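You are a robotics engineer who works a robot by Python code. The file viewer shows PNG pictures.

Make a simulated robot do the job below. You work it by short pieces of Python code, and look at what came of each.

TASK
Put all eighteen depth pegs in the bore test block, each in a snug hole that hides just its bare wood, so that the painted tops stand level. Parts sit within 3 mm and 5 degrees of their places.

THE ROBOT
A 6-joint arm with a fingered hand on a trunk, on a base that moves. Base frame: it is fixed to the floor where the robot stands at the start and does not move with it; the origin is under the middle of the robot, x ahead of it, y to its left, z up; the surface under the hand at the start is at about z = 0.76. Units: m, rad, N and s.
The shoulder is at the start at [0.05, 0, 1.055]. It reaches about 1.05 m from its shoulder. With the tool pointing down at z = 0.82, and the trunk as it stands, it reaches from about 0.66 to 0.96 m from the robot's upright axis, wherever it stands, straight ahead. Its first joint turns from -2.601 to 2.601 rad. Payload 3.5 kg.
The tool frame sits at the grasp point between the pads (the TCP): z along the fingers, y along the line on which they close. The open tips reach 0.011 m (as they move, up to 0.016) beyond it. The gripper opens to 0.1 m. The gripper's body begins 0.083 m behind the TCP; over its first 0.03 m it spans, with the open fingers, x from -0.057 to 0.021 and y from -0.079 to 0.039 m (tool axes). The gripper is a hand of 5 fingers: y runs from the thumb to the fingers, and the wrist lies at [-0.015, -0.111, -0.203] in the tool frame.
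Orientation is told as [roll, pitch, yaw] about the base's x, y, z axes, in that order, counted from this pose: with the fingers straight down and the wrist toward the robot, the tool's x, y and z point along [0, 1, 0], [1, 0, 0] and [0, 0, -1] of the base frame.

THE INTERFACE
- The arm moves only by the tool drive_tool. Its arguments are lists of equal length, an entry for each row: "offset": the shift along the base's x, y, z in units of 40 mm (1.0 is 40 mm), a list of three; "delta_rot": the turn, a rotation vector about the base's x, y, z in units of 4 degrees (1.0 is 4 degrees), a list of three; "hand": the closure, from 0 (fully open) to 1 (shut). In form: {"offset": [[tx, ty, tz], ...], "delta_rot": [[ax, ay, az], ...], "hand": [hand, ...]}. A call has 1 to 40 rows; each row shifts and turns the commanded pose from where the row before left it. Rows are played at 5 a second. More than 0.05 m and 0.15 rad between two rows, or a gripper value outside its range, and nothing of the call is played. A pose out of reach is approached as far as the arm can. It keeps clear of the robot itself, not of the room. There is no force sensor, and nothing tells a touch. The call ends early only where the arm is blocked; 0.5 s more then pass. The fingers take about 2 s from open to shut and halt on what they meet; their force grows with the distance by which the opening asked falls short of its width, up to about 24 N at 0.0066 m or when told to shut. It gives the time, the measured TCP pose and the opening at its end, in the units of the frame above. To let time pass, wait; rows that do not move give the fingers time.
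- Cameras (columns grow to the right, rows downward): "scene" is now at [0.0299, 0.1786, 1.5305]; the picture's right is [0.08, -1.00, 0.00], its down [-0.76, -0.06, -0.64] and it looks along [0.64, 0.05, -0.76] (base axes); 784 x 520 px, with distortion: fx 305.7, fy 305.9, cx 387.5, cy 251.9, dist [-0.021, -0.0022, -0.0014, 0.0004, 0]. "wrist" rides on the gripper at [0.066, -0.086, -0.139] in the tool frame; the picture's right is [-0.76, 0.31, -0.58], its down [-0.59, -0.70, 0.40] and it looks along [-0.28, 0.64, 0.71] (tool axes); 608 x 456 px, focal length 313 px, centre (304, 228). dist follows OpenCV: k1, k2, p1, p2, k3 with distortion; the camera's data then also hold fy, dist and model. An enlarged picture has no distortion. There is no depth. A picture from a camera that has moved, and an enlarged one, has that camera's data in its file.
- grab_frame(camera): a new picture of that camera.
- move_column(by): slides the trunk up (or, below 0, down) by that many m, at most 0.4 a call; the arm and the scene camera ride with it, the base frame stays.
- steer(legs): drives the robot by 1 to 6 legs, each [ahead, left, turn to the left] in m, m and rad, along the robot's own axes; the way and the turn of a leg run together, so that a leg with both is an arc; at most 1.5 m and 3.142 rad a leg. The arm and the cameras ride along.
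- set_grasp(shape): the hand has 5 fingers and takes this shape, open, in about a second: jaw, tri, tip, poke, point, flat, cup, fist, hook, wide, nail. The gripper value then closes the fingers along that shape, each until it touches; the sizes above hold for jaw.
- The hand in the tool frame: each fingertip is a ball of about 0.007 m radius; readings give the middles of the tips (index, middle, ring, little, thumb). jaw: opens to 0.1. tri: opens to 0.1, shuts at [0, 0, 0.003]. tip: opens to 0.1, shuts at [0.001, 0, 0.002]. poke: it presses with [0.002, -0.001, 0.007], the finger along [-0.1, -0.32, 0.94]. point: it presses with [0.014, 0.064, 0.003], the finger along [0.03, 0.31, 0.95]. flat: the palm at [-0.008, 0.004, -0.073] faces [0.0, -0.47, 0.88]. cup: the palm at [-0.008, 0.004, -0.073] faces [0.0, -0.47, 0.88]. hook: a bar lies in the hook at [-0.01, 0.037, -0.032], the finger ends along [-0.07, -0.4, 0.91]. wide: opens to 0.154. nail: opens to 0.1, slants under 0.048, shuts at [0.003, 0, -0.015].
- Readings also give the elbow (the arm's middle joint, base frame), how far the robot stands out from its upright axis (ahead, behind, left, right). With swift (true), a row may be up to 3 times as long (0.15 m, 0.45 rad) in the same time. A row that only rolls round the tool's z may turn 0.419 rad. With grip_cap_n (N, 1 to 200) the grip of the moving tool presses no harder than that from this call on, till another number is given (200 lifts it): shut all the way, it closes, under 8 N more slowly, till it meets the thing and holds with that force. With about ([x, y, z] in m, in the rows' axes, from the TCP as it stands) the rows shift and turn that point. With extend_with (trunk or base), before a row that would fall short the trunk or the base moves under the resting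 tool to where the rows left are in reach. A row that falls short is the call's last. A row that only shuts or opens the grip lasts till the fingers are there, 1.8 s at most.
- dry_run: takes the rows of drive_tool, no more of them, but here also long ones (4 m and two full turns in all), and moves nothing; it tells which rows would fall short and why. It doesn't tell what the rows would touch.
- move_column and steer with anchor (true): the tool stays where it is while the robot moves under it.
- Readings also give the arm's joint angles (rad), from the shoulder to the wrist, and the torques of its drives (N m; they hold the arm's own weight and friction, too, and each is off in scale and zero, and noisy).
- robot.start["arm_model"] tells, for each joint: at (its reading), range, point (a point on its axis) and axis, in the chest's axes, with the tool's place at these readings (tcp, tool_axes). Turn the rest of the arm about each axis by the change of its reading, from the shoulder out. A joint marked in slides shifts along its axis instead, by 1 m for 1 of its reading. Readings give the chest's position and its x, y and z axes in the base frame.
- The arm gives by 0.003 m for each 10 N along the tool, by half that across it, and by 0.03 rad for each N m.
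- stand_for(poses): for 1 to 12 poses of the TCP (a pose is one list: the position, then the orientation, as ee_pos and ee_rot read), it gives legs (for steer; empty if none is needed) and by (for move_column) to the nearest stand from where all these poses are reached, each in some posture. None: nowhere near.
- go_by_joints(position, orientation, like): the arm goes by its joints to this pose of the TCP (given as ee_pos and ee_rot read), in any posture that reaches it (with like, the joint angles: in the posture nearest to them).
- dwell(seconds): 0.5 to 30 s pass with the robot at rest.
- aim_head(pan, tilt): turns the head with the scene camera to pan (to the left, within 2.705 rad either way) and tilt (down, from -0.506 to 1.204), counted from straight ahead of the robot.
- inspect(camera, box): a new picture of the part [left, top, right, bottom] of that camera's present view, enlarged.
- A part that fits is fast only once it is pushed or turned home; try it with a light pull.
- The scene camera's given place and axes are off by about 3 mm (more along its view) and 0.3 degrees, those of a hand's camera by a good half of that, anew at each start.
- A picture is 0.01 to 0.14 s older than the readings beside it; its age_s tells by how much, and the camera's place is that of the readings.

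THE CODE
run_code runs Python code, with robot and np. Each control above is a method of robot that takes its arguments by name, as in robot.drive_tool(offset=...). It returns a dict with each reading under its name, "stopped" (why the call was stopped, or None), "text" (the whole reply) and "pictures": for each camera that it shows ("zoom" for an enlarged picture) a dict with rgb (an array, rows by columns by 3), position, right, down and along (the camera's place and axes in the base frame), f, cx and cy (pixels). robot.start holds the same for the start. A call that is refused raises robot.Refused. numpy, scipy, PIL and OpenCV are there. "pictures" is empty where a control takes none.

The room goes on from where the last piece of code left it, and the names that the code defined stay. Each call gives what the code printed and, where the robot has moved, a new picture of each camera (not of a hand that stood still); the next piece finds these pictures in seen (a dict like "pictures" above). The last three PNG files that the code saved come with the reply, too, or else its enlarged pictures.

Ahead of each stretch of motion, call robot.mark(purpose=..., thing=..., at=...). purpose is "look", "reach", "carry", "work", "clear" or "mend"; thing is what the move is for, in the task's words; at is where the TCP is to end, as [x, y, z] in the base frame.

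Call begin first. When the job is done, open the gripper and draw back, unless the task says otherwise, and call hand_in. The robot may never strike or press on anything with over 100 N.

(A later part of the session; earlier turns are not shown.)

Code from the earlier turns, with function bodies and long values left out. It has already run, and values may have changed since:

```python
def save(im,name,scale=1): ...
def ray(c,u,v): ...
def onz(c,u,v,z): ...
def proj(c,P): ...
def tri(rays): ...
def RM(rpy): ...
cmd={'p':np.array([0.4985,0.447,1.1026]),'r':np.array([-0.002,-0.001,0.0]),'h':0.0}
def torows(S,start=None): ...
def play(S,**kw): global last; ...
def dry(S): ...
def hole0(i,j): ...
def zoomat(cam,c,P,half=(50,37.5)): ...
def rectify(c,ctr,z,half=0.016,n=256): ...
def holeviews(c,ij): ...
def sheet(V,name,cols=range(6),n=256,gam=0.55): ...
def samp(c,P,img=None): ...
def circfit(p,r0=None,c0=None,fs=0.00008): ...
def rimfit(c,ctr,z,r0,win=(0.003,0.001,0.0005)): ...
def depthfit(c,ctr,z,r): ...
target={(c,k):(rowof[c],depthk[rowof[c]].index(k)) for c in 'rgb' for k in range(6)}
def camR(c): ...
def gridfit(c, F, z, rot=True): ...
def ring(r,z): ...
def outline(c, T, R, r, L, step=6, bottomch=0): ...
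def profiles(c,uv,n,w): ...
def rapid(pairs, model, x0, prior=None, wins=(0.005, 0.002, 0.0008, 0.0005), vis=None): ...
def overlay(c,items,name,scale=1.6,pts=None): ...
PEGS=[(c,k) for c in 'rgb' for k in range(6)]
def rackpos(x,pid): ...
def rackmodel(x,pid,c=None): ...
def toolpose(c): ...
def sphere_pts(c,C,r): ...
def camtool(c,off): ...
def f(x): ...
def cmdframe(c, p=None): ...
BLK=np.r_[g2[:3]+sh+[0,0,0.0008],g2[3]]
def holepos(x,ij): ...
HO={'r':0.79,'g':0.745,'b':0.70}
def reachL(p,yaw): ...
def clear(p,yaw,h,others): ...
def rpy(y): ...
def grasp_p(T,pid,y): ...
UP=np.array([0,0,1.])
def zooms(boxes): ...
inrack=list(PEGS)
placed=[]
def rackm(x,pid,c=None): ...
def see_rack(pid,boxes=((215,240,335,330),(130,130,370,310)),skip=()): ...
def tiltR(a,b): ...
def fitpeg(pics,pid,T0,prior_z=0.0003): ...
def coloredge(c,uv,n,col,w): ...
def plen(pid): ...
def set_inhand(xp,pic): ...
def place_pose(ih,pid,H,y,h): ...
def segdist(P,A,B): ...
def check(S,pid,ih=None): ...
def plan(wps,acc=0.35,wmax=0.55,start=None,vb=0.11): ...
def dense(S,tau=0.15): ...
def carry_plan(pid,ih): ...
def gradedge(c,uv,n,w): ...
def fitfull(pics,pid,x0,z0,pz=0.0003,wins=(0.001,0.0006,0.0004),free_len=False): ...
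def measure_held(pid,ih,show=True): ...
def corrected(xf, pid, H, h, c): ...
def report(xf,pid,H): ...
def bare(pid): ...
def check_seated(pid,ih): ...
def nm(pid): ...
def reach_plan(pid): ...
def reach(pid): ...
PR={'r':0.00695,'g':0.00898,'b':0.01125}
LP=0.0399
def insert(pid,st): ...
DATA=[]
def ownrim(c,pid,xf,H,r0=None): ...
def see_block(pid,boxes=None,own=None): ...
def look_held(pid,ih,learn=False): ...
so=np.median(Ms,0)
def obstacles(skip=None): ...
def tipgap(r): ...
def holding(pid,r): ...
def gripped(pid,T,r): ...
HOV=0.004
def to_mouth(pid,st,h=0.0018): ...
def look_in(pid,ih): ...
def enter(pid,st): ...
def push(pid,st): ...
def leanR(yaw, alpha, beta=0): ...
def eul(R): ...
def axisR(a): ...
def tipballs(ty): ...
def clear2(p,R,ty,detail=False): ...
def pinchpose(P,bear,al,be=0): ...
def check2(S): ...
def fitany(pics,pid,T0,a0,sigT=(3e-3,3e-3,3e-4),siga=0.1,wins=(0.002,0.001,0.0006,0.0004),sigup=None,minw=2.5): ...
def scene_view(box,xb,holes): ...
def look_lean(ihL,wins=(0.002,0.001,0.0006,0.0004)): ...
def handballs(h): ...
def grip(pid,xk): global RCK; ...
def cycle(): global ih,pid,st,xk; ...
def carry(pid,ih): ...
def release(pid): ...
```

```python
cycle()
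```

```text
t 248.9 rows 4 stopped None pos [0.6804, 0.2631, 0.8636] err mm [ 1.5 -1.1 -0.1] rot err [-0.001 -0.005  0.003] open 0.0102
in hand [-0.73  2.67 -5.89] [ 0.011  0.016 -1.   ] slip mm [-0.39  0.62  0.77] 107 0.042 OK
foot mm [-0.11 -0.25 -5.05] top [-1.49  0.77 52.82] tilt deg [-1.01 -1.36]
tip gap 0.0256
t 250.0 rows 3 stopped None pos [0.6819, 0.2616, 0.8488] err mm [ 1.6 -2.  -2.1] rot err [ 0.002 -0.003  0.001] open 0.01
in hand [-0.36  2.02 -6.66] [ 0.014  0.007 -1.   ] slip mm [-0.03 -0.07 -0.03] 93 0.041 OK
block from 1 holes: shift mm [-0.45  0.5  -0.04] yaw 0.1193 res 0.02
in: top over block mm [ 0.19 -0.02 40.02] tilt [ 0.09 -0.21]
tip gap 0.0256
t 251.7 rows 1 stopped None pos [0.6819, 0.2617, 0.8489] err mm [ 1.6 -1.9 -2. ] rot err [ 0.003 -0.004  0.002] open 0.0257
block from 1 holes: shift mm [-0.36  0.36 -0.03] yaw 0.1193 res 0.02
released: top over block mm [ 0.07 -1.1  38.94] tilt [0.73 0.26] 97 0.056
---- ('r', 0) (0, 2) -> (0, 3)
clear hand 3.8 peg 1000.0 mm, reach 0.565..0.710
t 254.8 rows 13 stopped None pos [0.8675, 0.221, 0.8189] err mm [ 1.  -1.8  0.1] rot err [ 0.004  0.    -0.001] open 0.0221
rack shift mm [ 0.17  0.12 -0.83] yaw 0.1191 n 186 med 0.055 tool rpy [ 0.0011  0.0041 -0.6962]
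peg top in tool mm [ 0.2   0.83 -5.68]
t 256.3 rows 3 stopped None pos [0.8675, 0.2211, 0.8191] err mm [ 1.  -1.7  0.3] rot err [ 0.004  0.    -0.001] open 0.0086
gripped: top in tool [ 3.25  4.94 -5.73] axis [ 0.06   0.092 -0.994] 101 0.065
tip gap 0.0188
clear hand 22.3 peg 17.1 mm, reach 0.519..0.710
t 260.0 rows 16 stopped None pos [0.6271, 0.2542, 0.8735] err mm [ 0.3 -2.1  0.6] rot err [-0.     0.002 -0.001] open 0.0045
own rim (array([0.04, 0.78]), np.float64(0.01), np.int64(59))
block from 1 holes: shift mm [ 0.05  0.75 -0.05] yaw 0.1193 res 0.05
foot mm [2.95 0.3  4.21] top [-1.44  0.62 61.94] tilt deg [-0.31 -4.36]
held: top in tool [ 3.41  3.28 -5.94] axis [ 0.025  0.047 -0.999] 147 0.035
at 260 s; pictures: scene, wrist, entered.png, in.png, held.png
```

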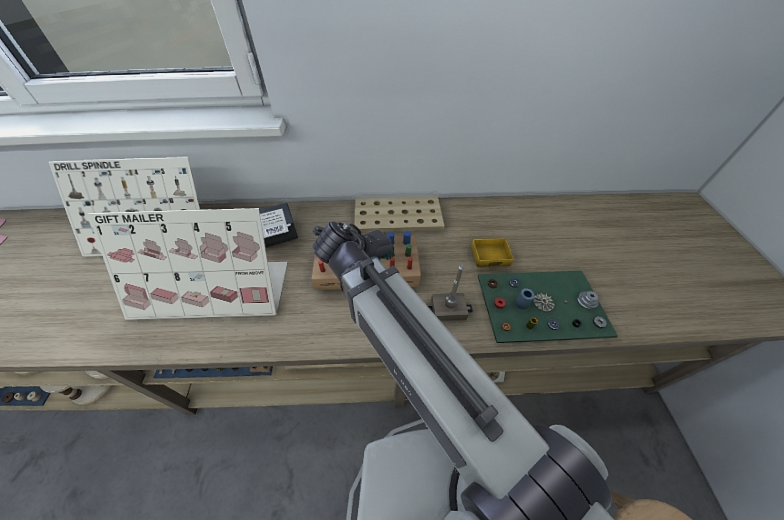

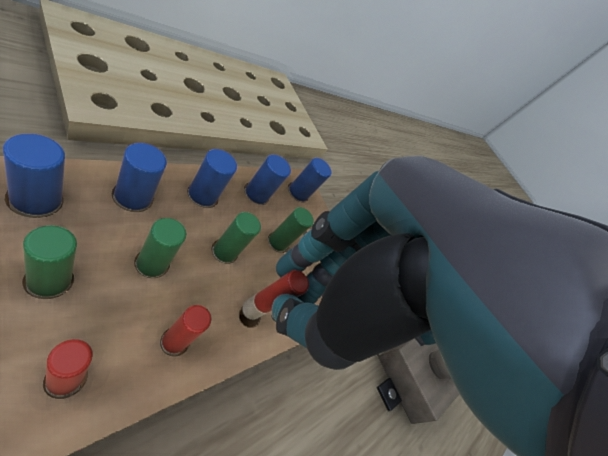

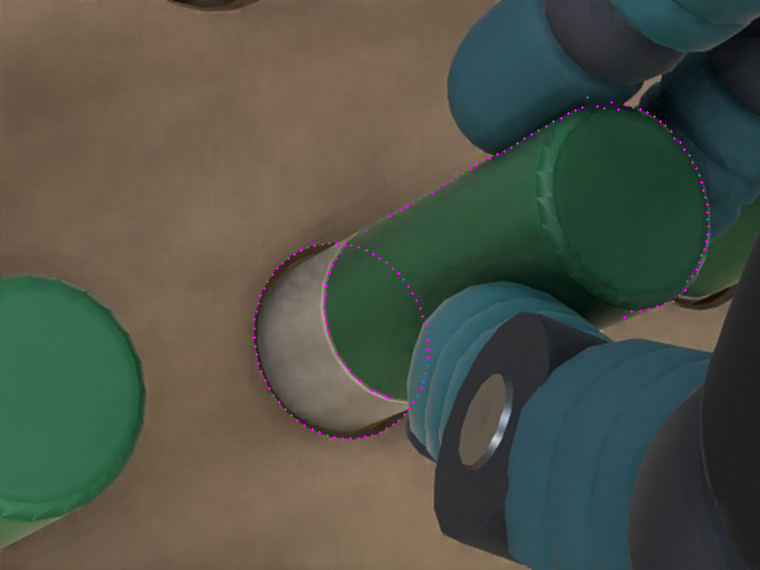

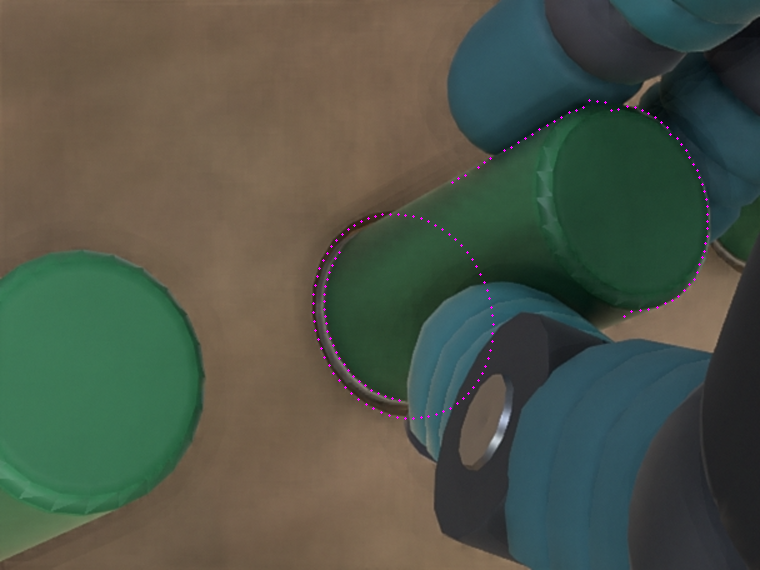

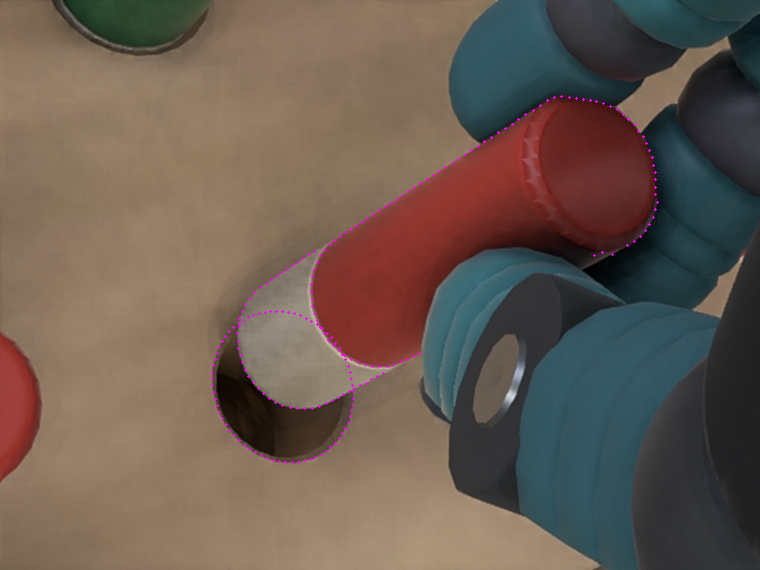

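```python
cycle()
```

```text
t 261.1 rows 3 stopped None pos [0.6293, 0.2534, 0.8715] err mm [ 1.6 -2.3  0.5] rot err [ 0.001 -0.001 -0.004] open 0.0046
own rim (array([-0.03,  0.95]), np.float64(0.02), np.int64(66))
block from 1 holes: shift mm [-0.02  0.92 -0.06] yaw 0.1193 res 0.05
foot mm [ 0.14 -0.64  1.82] top [ 0.25 -0.01 59.72] tilt deg [-0.62  0.11]
held: top in tool [ 3.65  3.32 -5.94] axis [ 0.034  0.042 -0.999] 148 0.038
t 262.0 rows 3 stopped None pos [0.6296, 0.2529, 0.8646] err mm [ 2.  -3.4  0.4] rot err [-0.    -0.003 -0.004] open 0.0045
in hand [ 4.24  2.22 -7.28] [ 0.041  0.028 -0.999] slip mm [ 0.59 -1.1  -1.34] 103 0.047 OK
foot mm [ 0.47  0.02 -4.98] top [ 0.48  0.86 52.91] tilt deg [-0.83  0.02]
tip gap 0.0203
t 263.1 rows 3 stopped None pos [0.6295, 0.2521, 0.8517] err mm [ 2.4 -3.4  0.5] rot err [-0.003 -0.003 -0.002] open 0.0045
in hand [ 4.17  2.29 -7.17] [ 0.04   0.03  -0.999] slip mm [ 0.54 -0.96 -1.21] 99 0.066 OK
block from 0 holes: shift mm [0. 0. 0.] yaw 0.1194 res None
in: top over block mm [-0.51  0.73 39.87] tilt [-0.13 -0.05]
tip gap 0.0203
t 264.7 rows 1 stopped None pos [0.6297, 0.252, 0.8515] err mm [ 2.6 -3.5  0.3] rot err [-0.002 -0.002 -0.004] open 0.0224
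block from 0 holes: shift mm [0. 0. 0.] yaw 0.1194 res None
released: top over block mm [ 0.92 -1.01 37.41] tilt [1.3  0.57] 106 0.048
at 265 s; pictures: scene, wrist, held.png, entered.png, in.png
```

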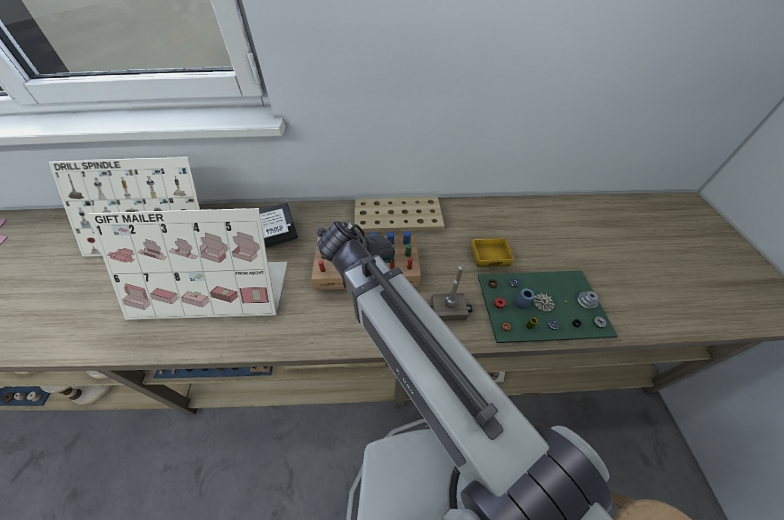

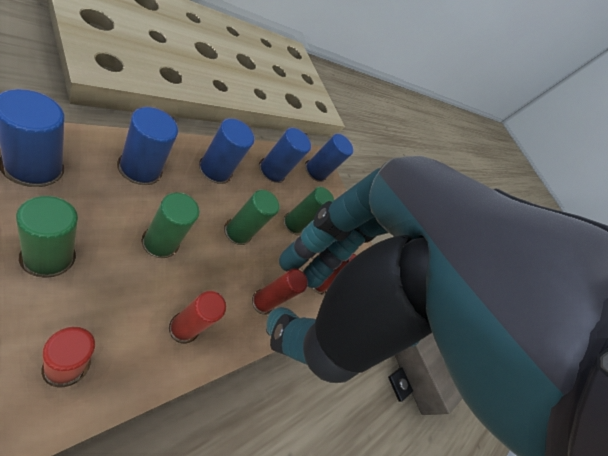

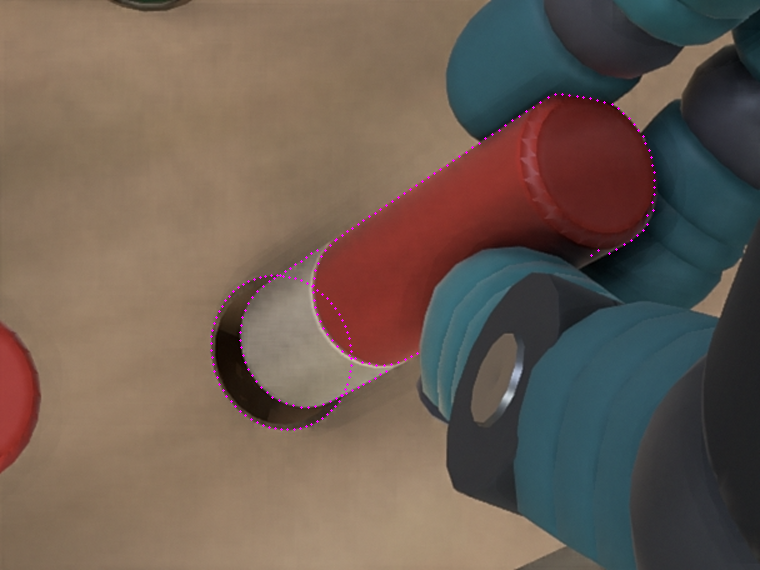

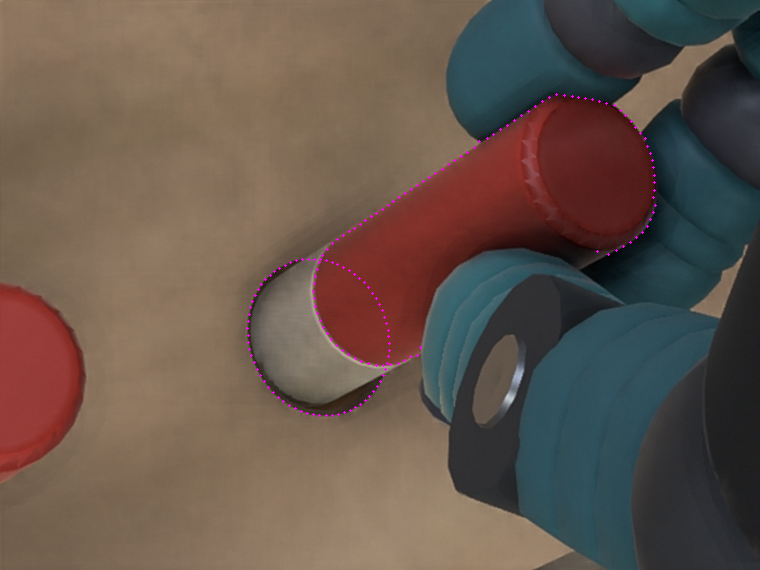

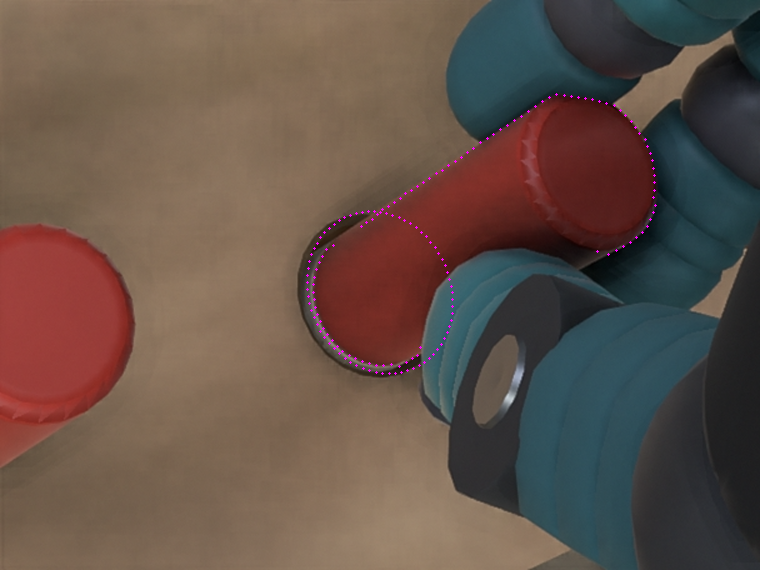

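```python
pe=np.array([0.725,0.085,1.0])
S=plan([(cmd['p']+0.07*UP,cmd['r'],cmd['h'],0.12,0.03),(pe,rpy(0.0),0.0,0.13,0)],vb=0.09)
m=check(S,None);print(dry(S));assert m[1]>0.483
robot.mark(purpose='clear',thing='bore test block',at=pe.tolist())
r=play(S)
fz=robot.inspect(camera='scene',box=[305,222,428,295])['pictures']['zoom'];save(fz['rgb'],'final.png',2)
parts=[robot.inspect(camera='scene',box=b_)['pictures']['zoom'] for b_ in ([308,225,378,277],[355,225,425,277])]
def blkm(x,p,c=None): return holepos(x,target[p])+LP*UP,np.eye(3),PR[p[0]],LP,p[0]
x0=BLK+np.r_[so,0,0]
xg,e,obs=rapid([(c,p) for c in parts for p in PEGS],blkm,x0,prior=lambda x:(x-x0)/np.array([3e-3,3e-3,2e-4,2e-3])*0.3,wins=(0.002,0.001,0.0007))
print('grid',((xg-x0)*1e3).round(2),len(e),np.median(np.abs(e)).round(3))
Hs=np.zeros((3,6));Ys=np.zeros((3,6))
for p in PEGS:
    T0=blkm(xg,p)[0]
    m_=lambda x,q,c=None:(T0+[0,x[0],x[1]],np.eye(3),PR[p[0]],LP,p[0])
    x,e,obs=rapid([(c,p) for c in parts],m_,np.zeros(2),wins=(0.003,0.0012,0.0007))
    Hs[target[p]]=x[1]*1e3;Ys[target[p]]=len(e)
print('top heights against the common level, mm');print(Hs[::-1].round(1));print(Ys[::-1])
```

```text
clear hand 1.6 peg 1000.0 mm, reach 0.497..0.520
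every row is in reach
fingertips at the last pose, as now bent (base frame): [[0.744, 0.092, 0.996], [0.744, 0.074, 0.997], [0.71, 0.06, 1.042], [0.711, 0.05, 1.05], [0.709, 0.083, 0.997]]
t 268.0 rows 14 stopped None pos [0.7272, 0.0827, 1.0003] err mm [ 2.2 -2.3  0.3] rot err [ 0.     0.001 -0.003] open 0.0812
grid [-1.96 -0.85  2.99 -3.65] 1296 0.223
top heights against the common level, mm
[[-0.8  0.2  0.2  0.2 -0.4  0.2]
 [-0.  -0.4 -0.6 -0.3  0.7  0. ]
 [-1.5 -0.   0.5  0.7  1.1  0.6]]
[[ 59.  58. 110. 102.  51.  59.]
 [ 58.  57. 114. 114.  57.  57.]
 [ 44.  52. 103. 102.  51.  51.]]
at 268 s; pictures: scene, wrist, final.png
```

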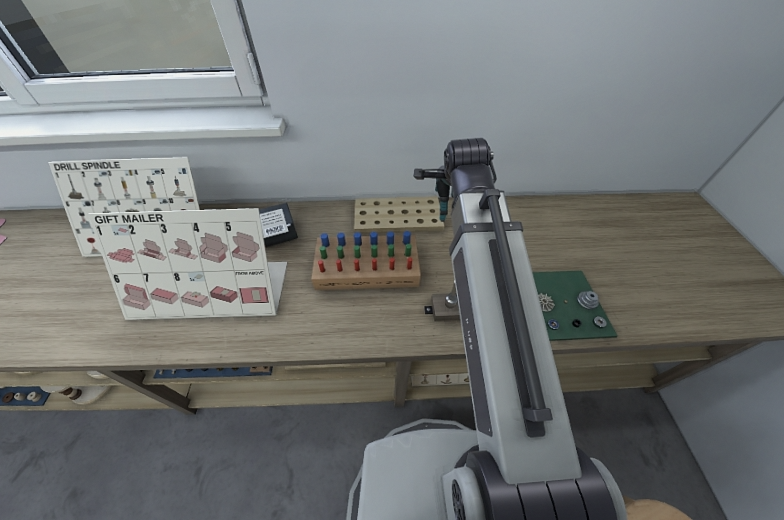

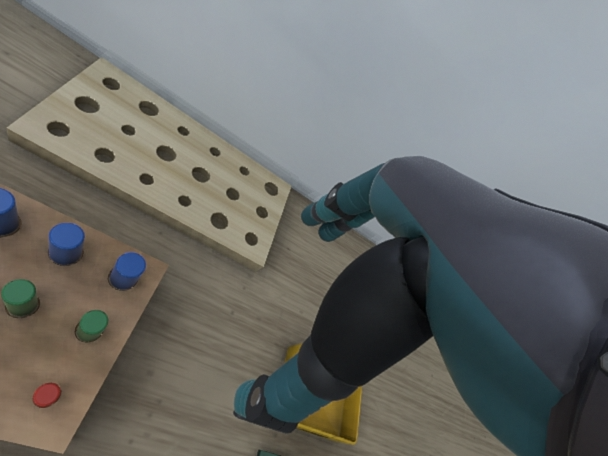

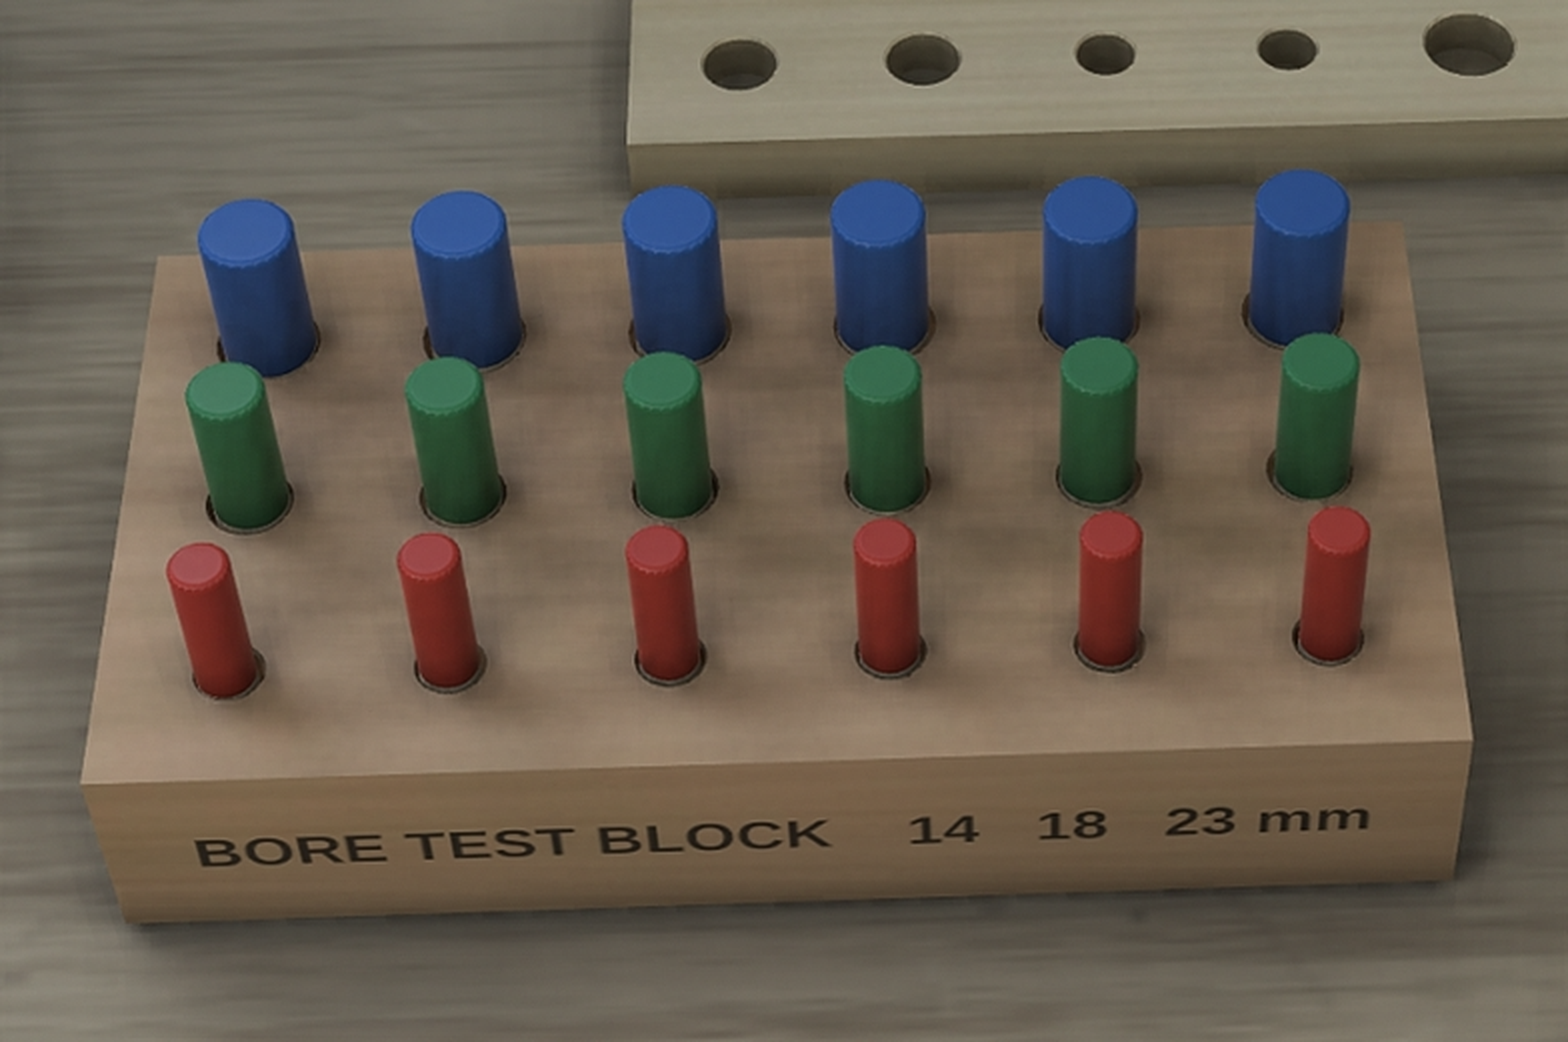

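Request:
hand_in()

```text
Handed in.
```

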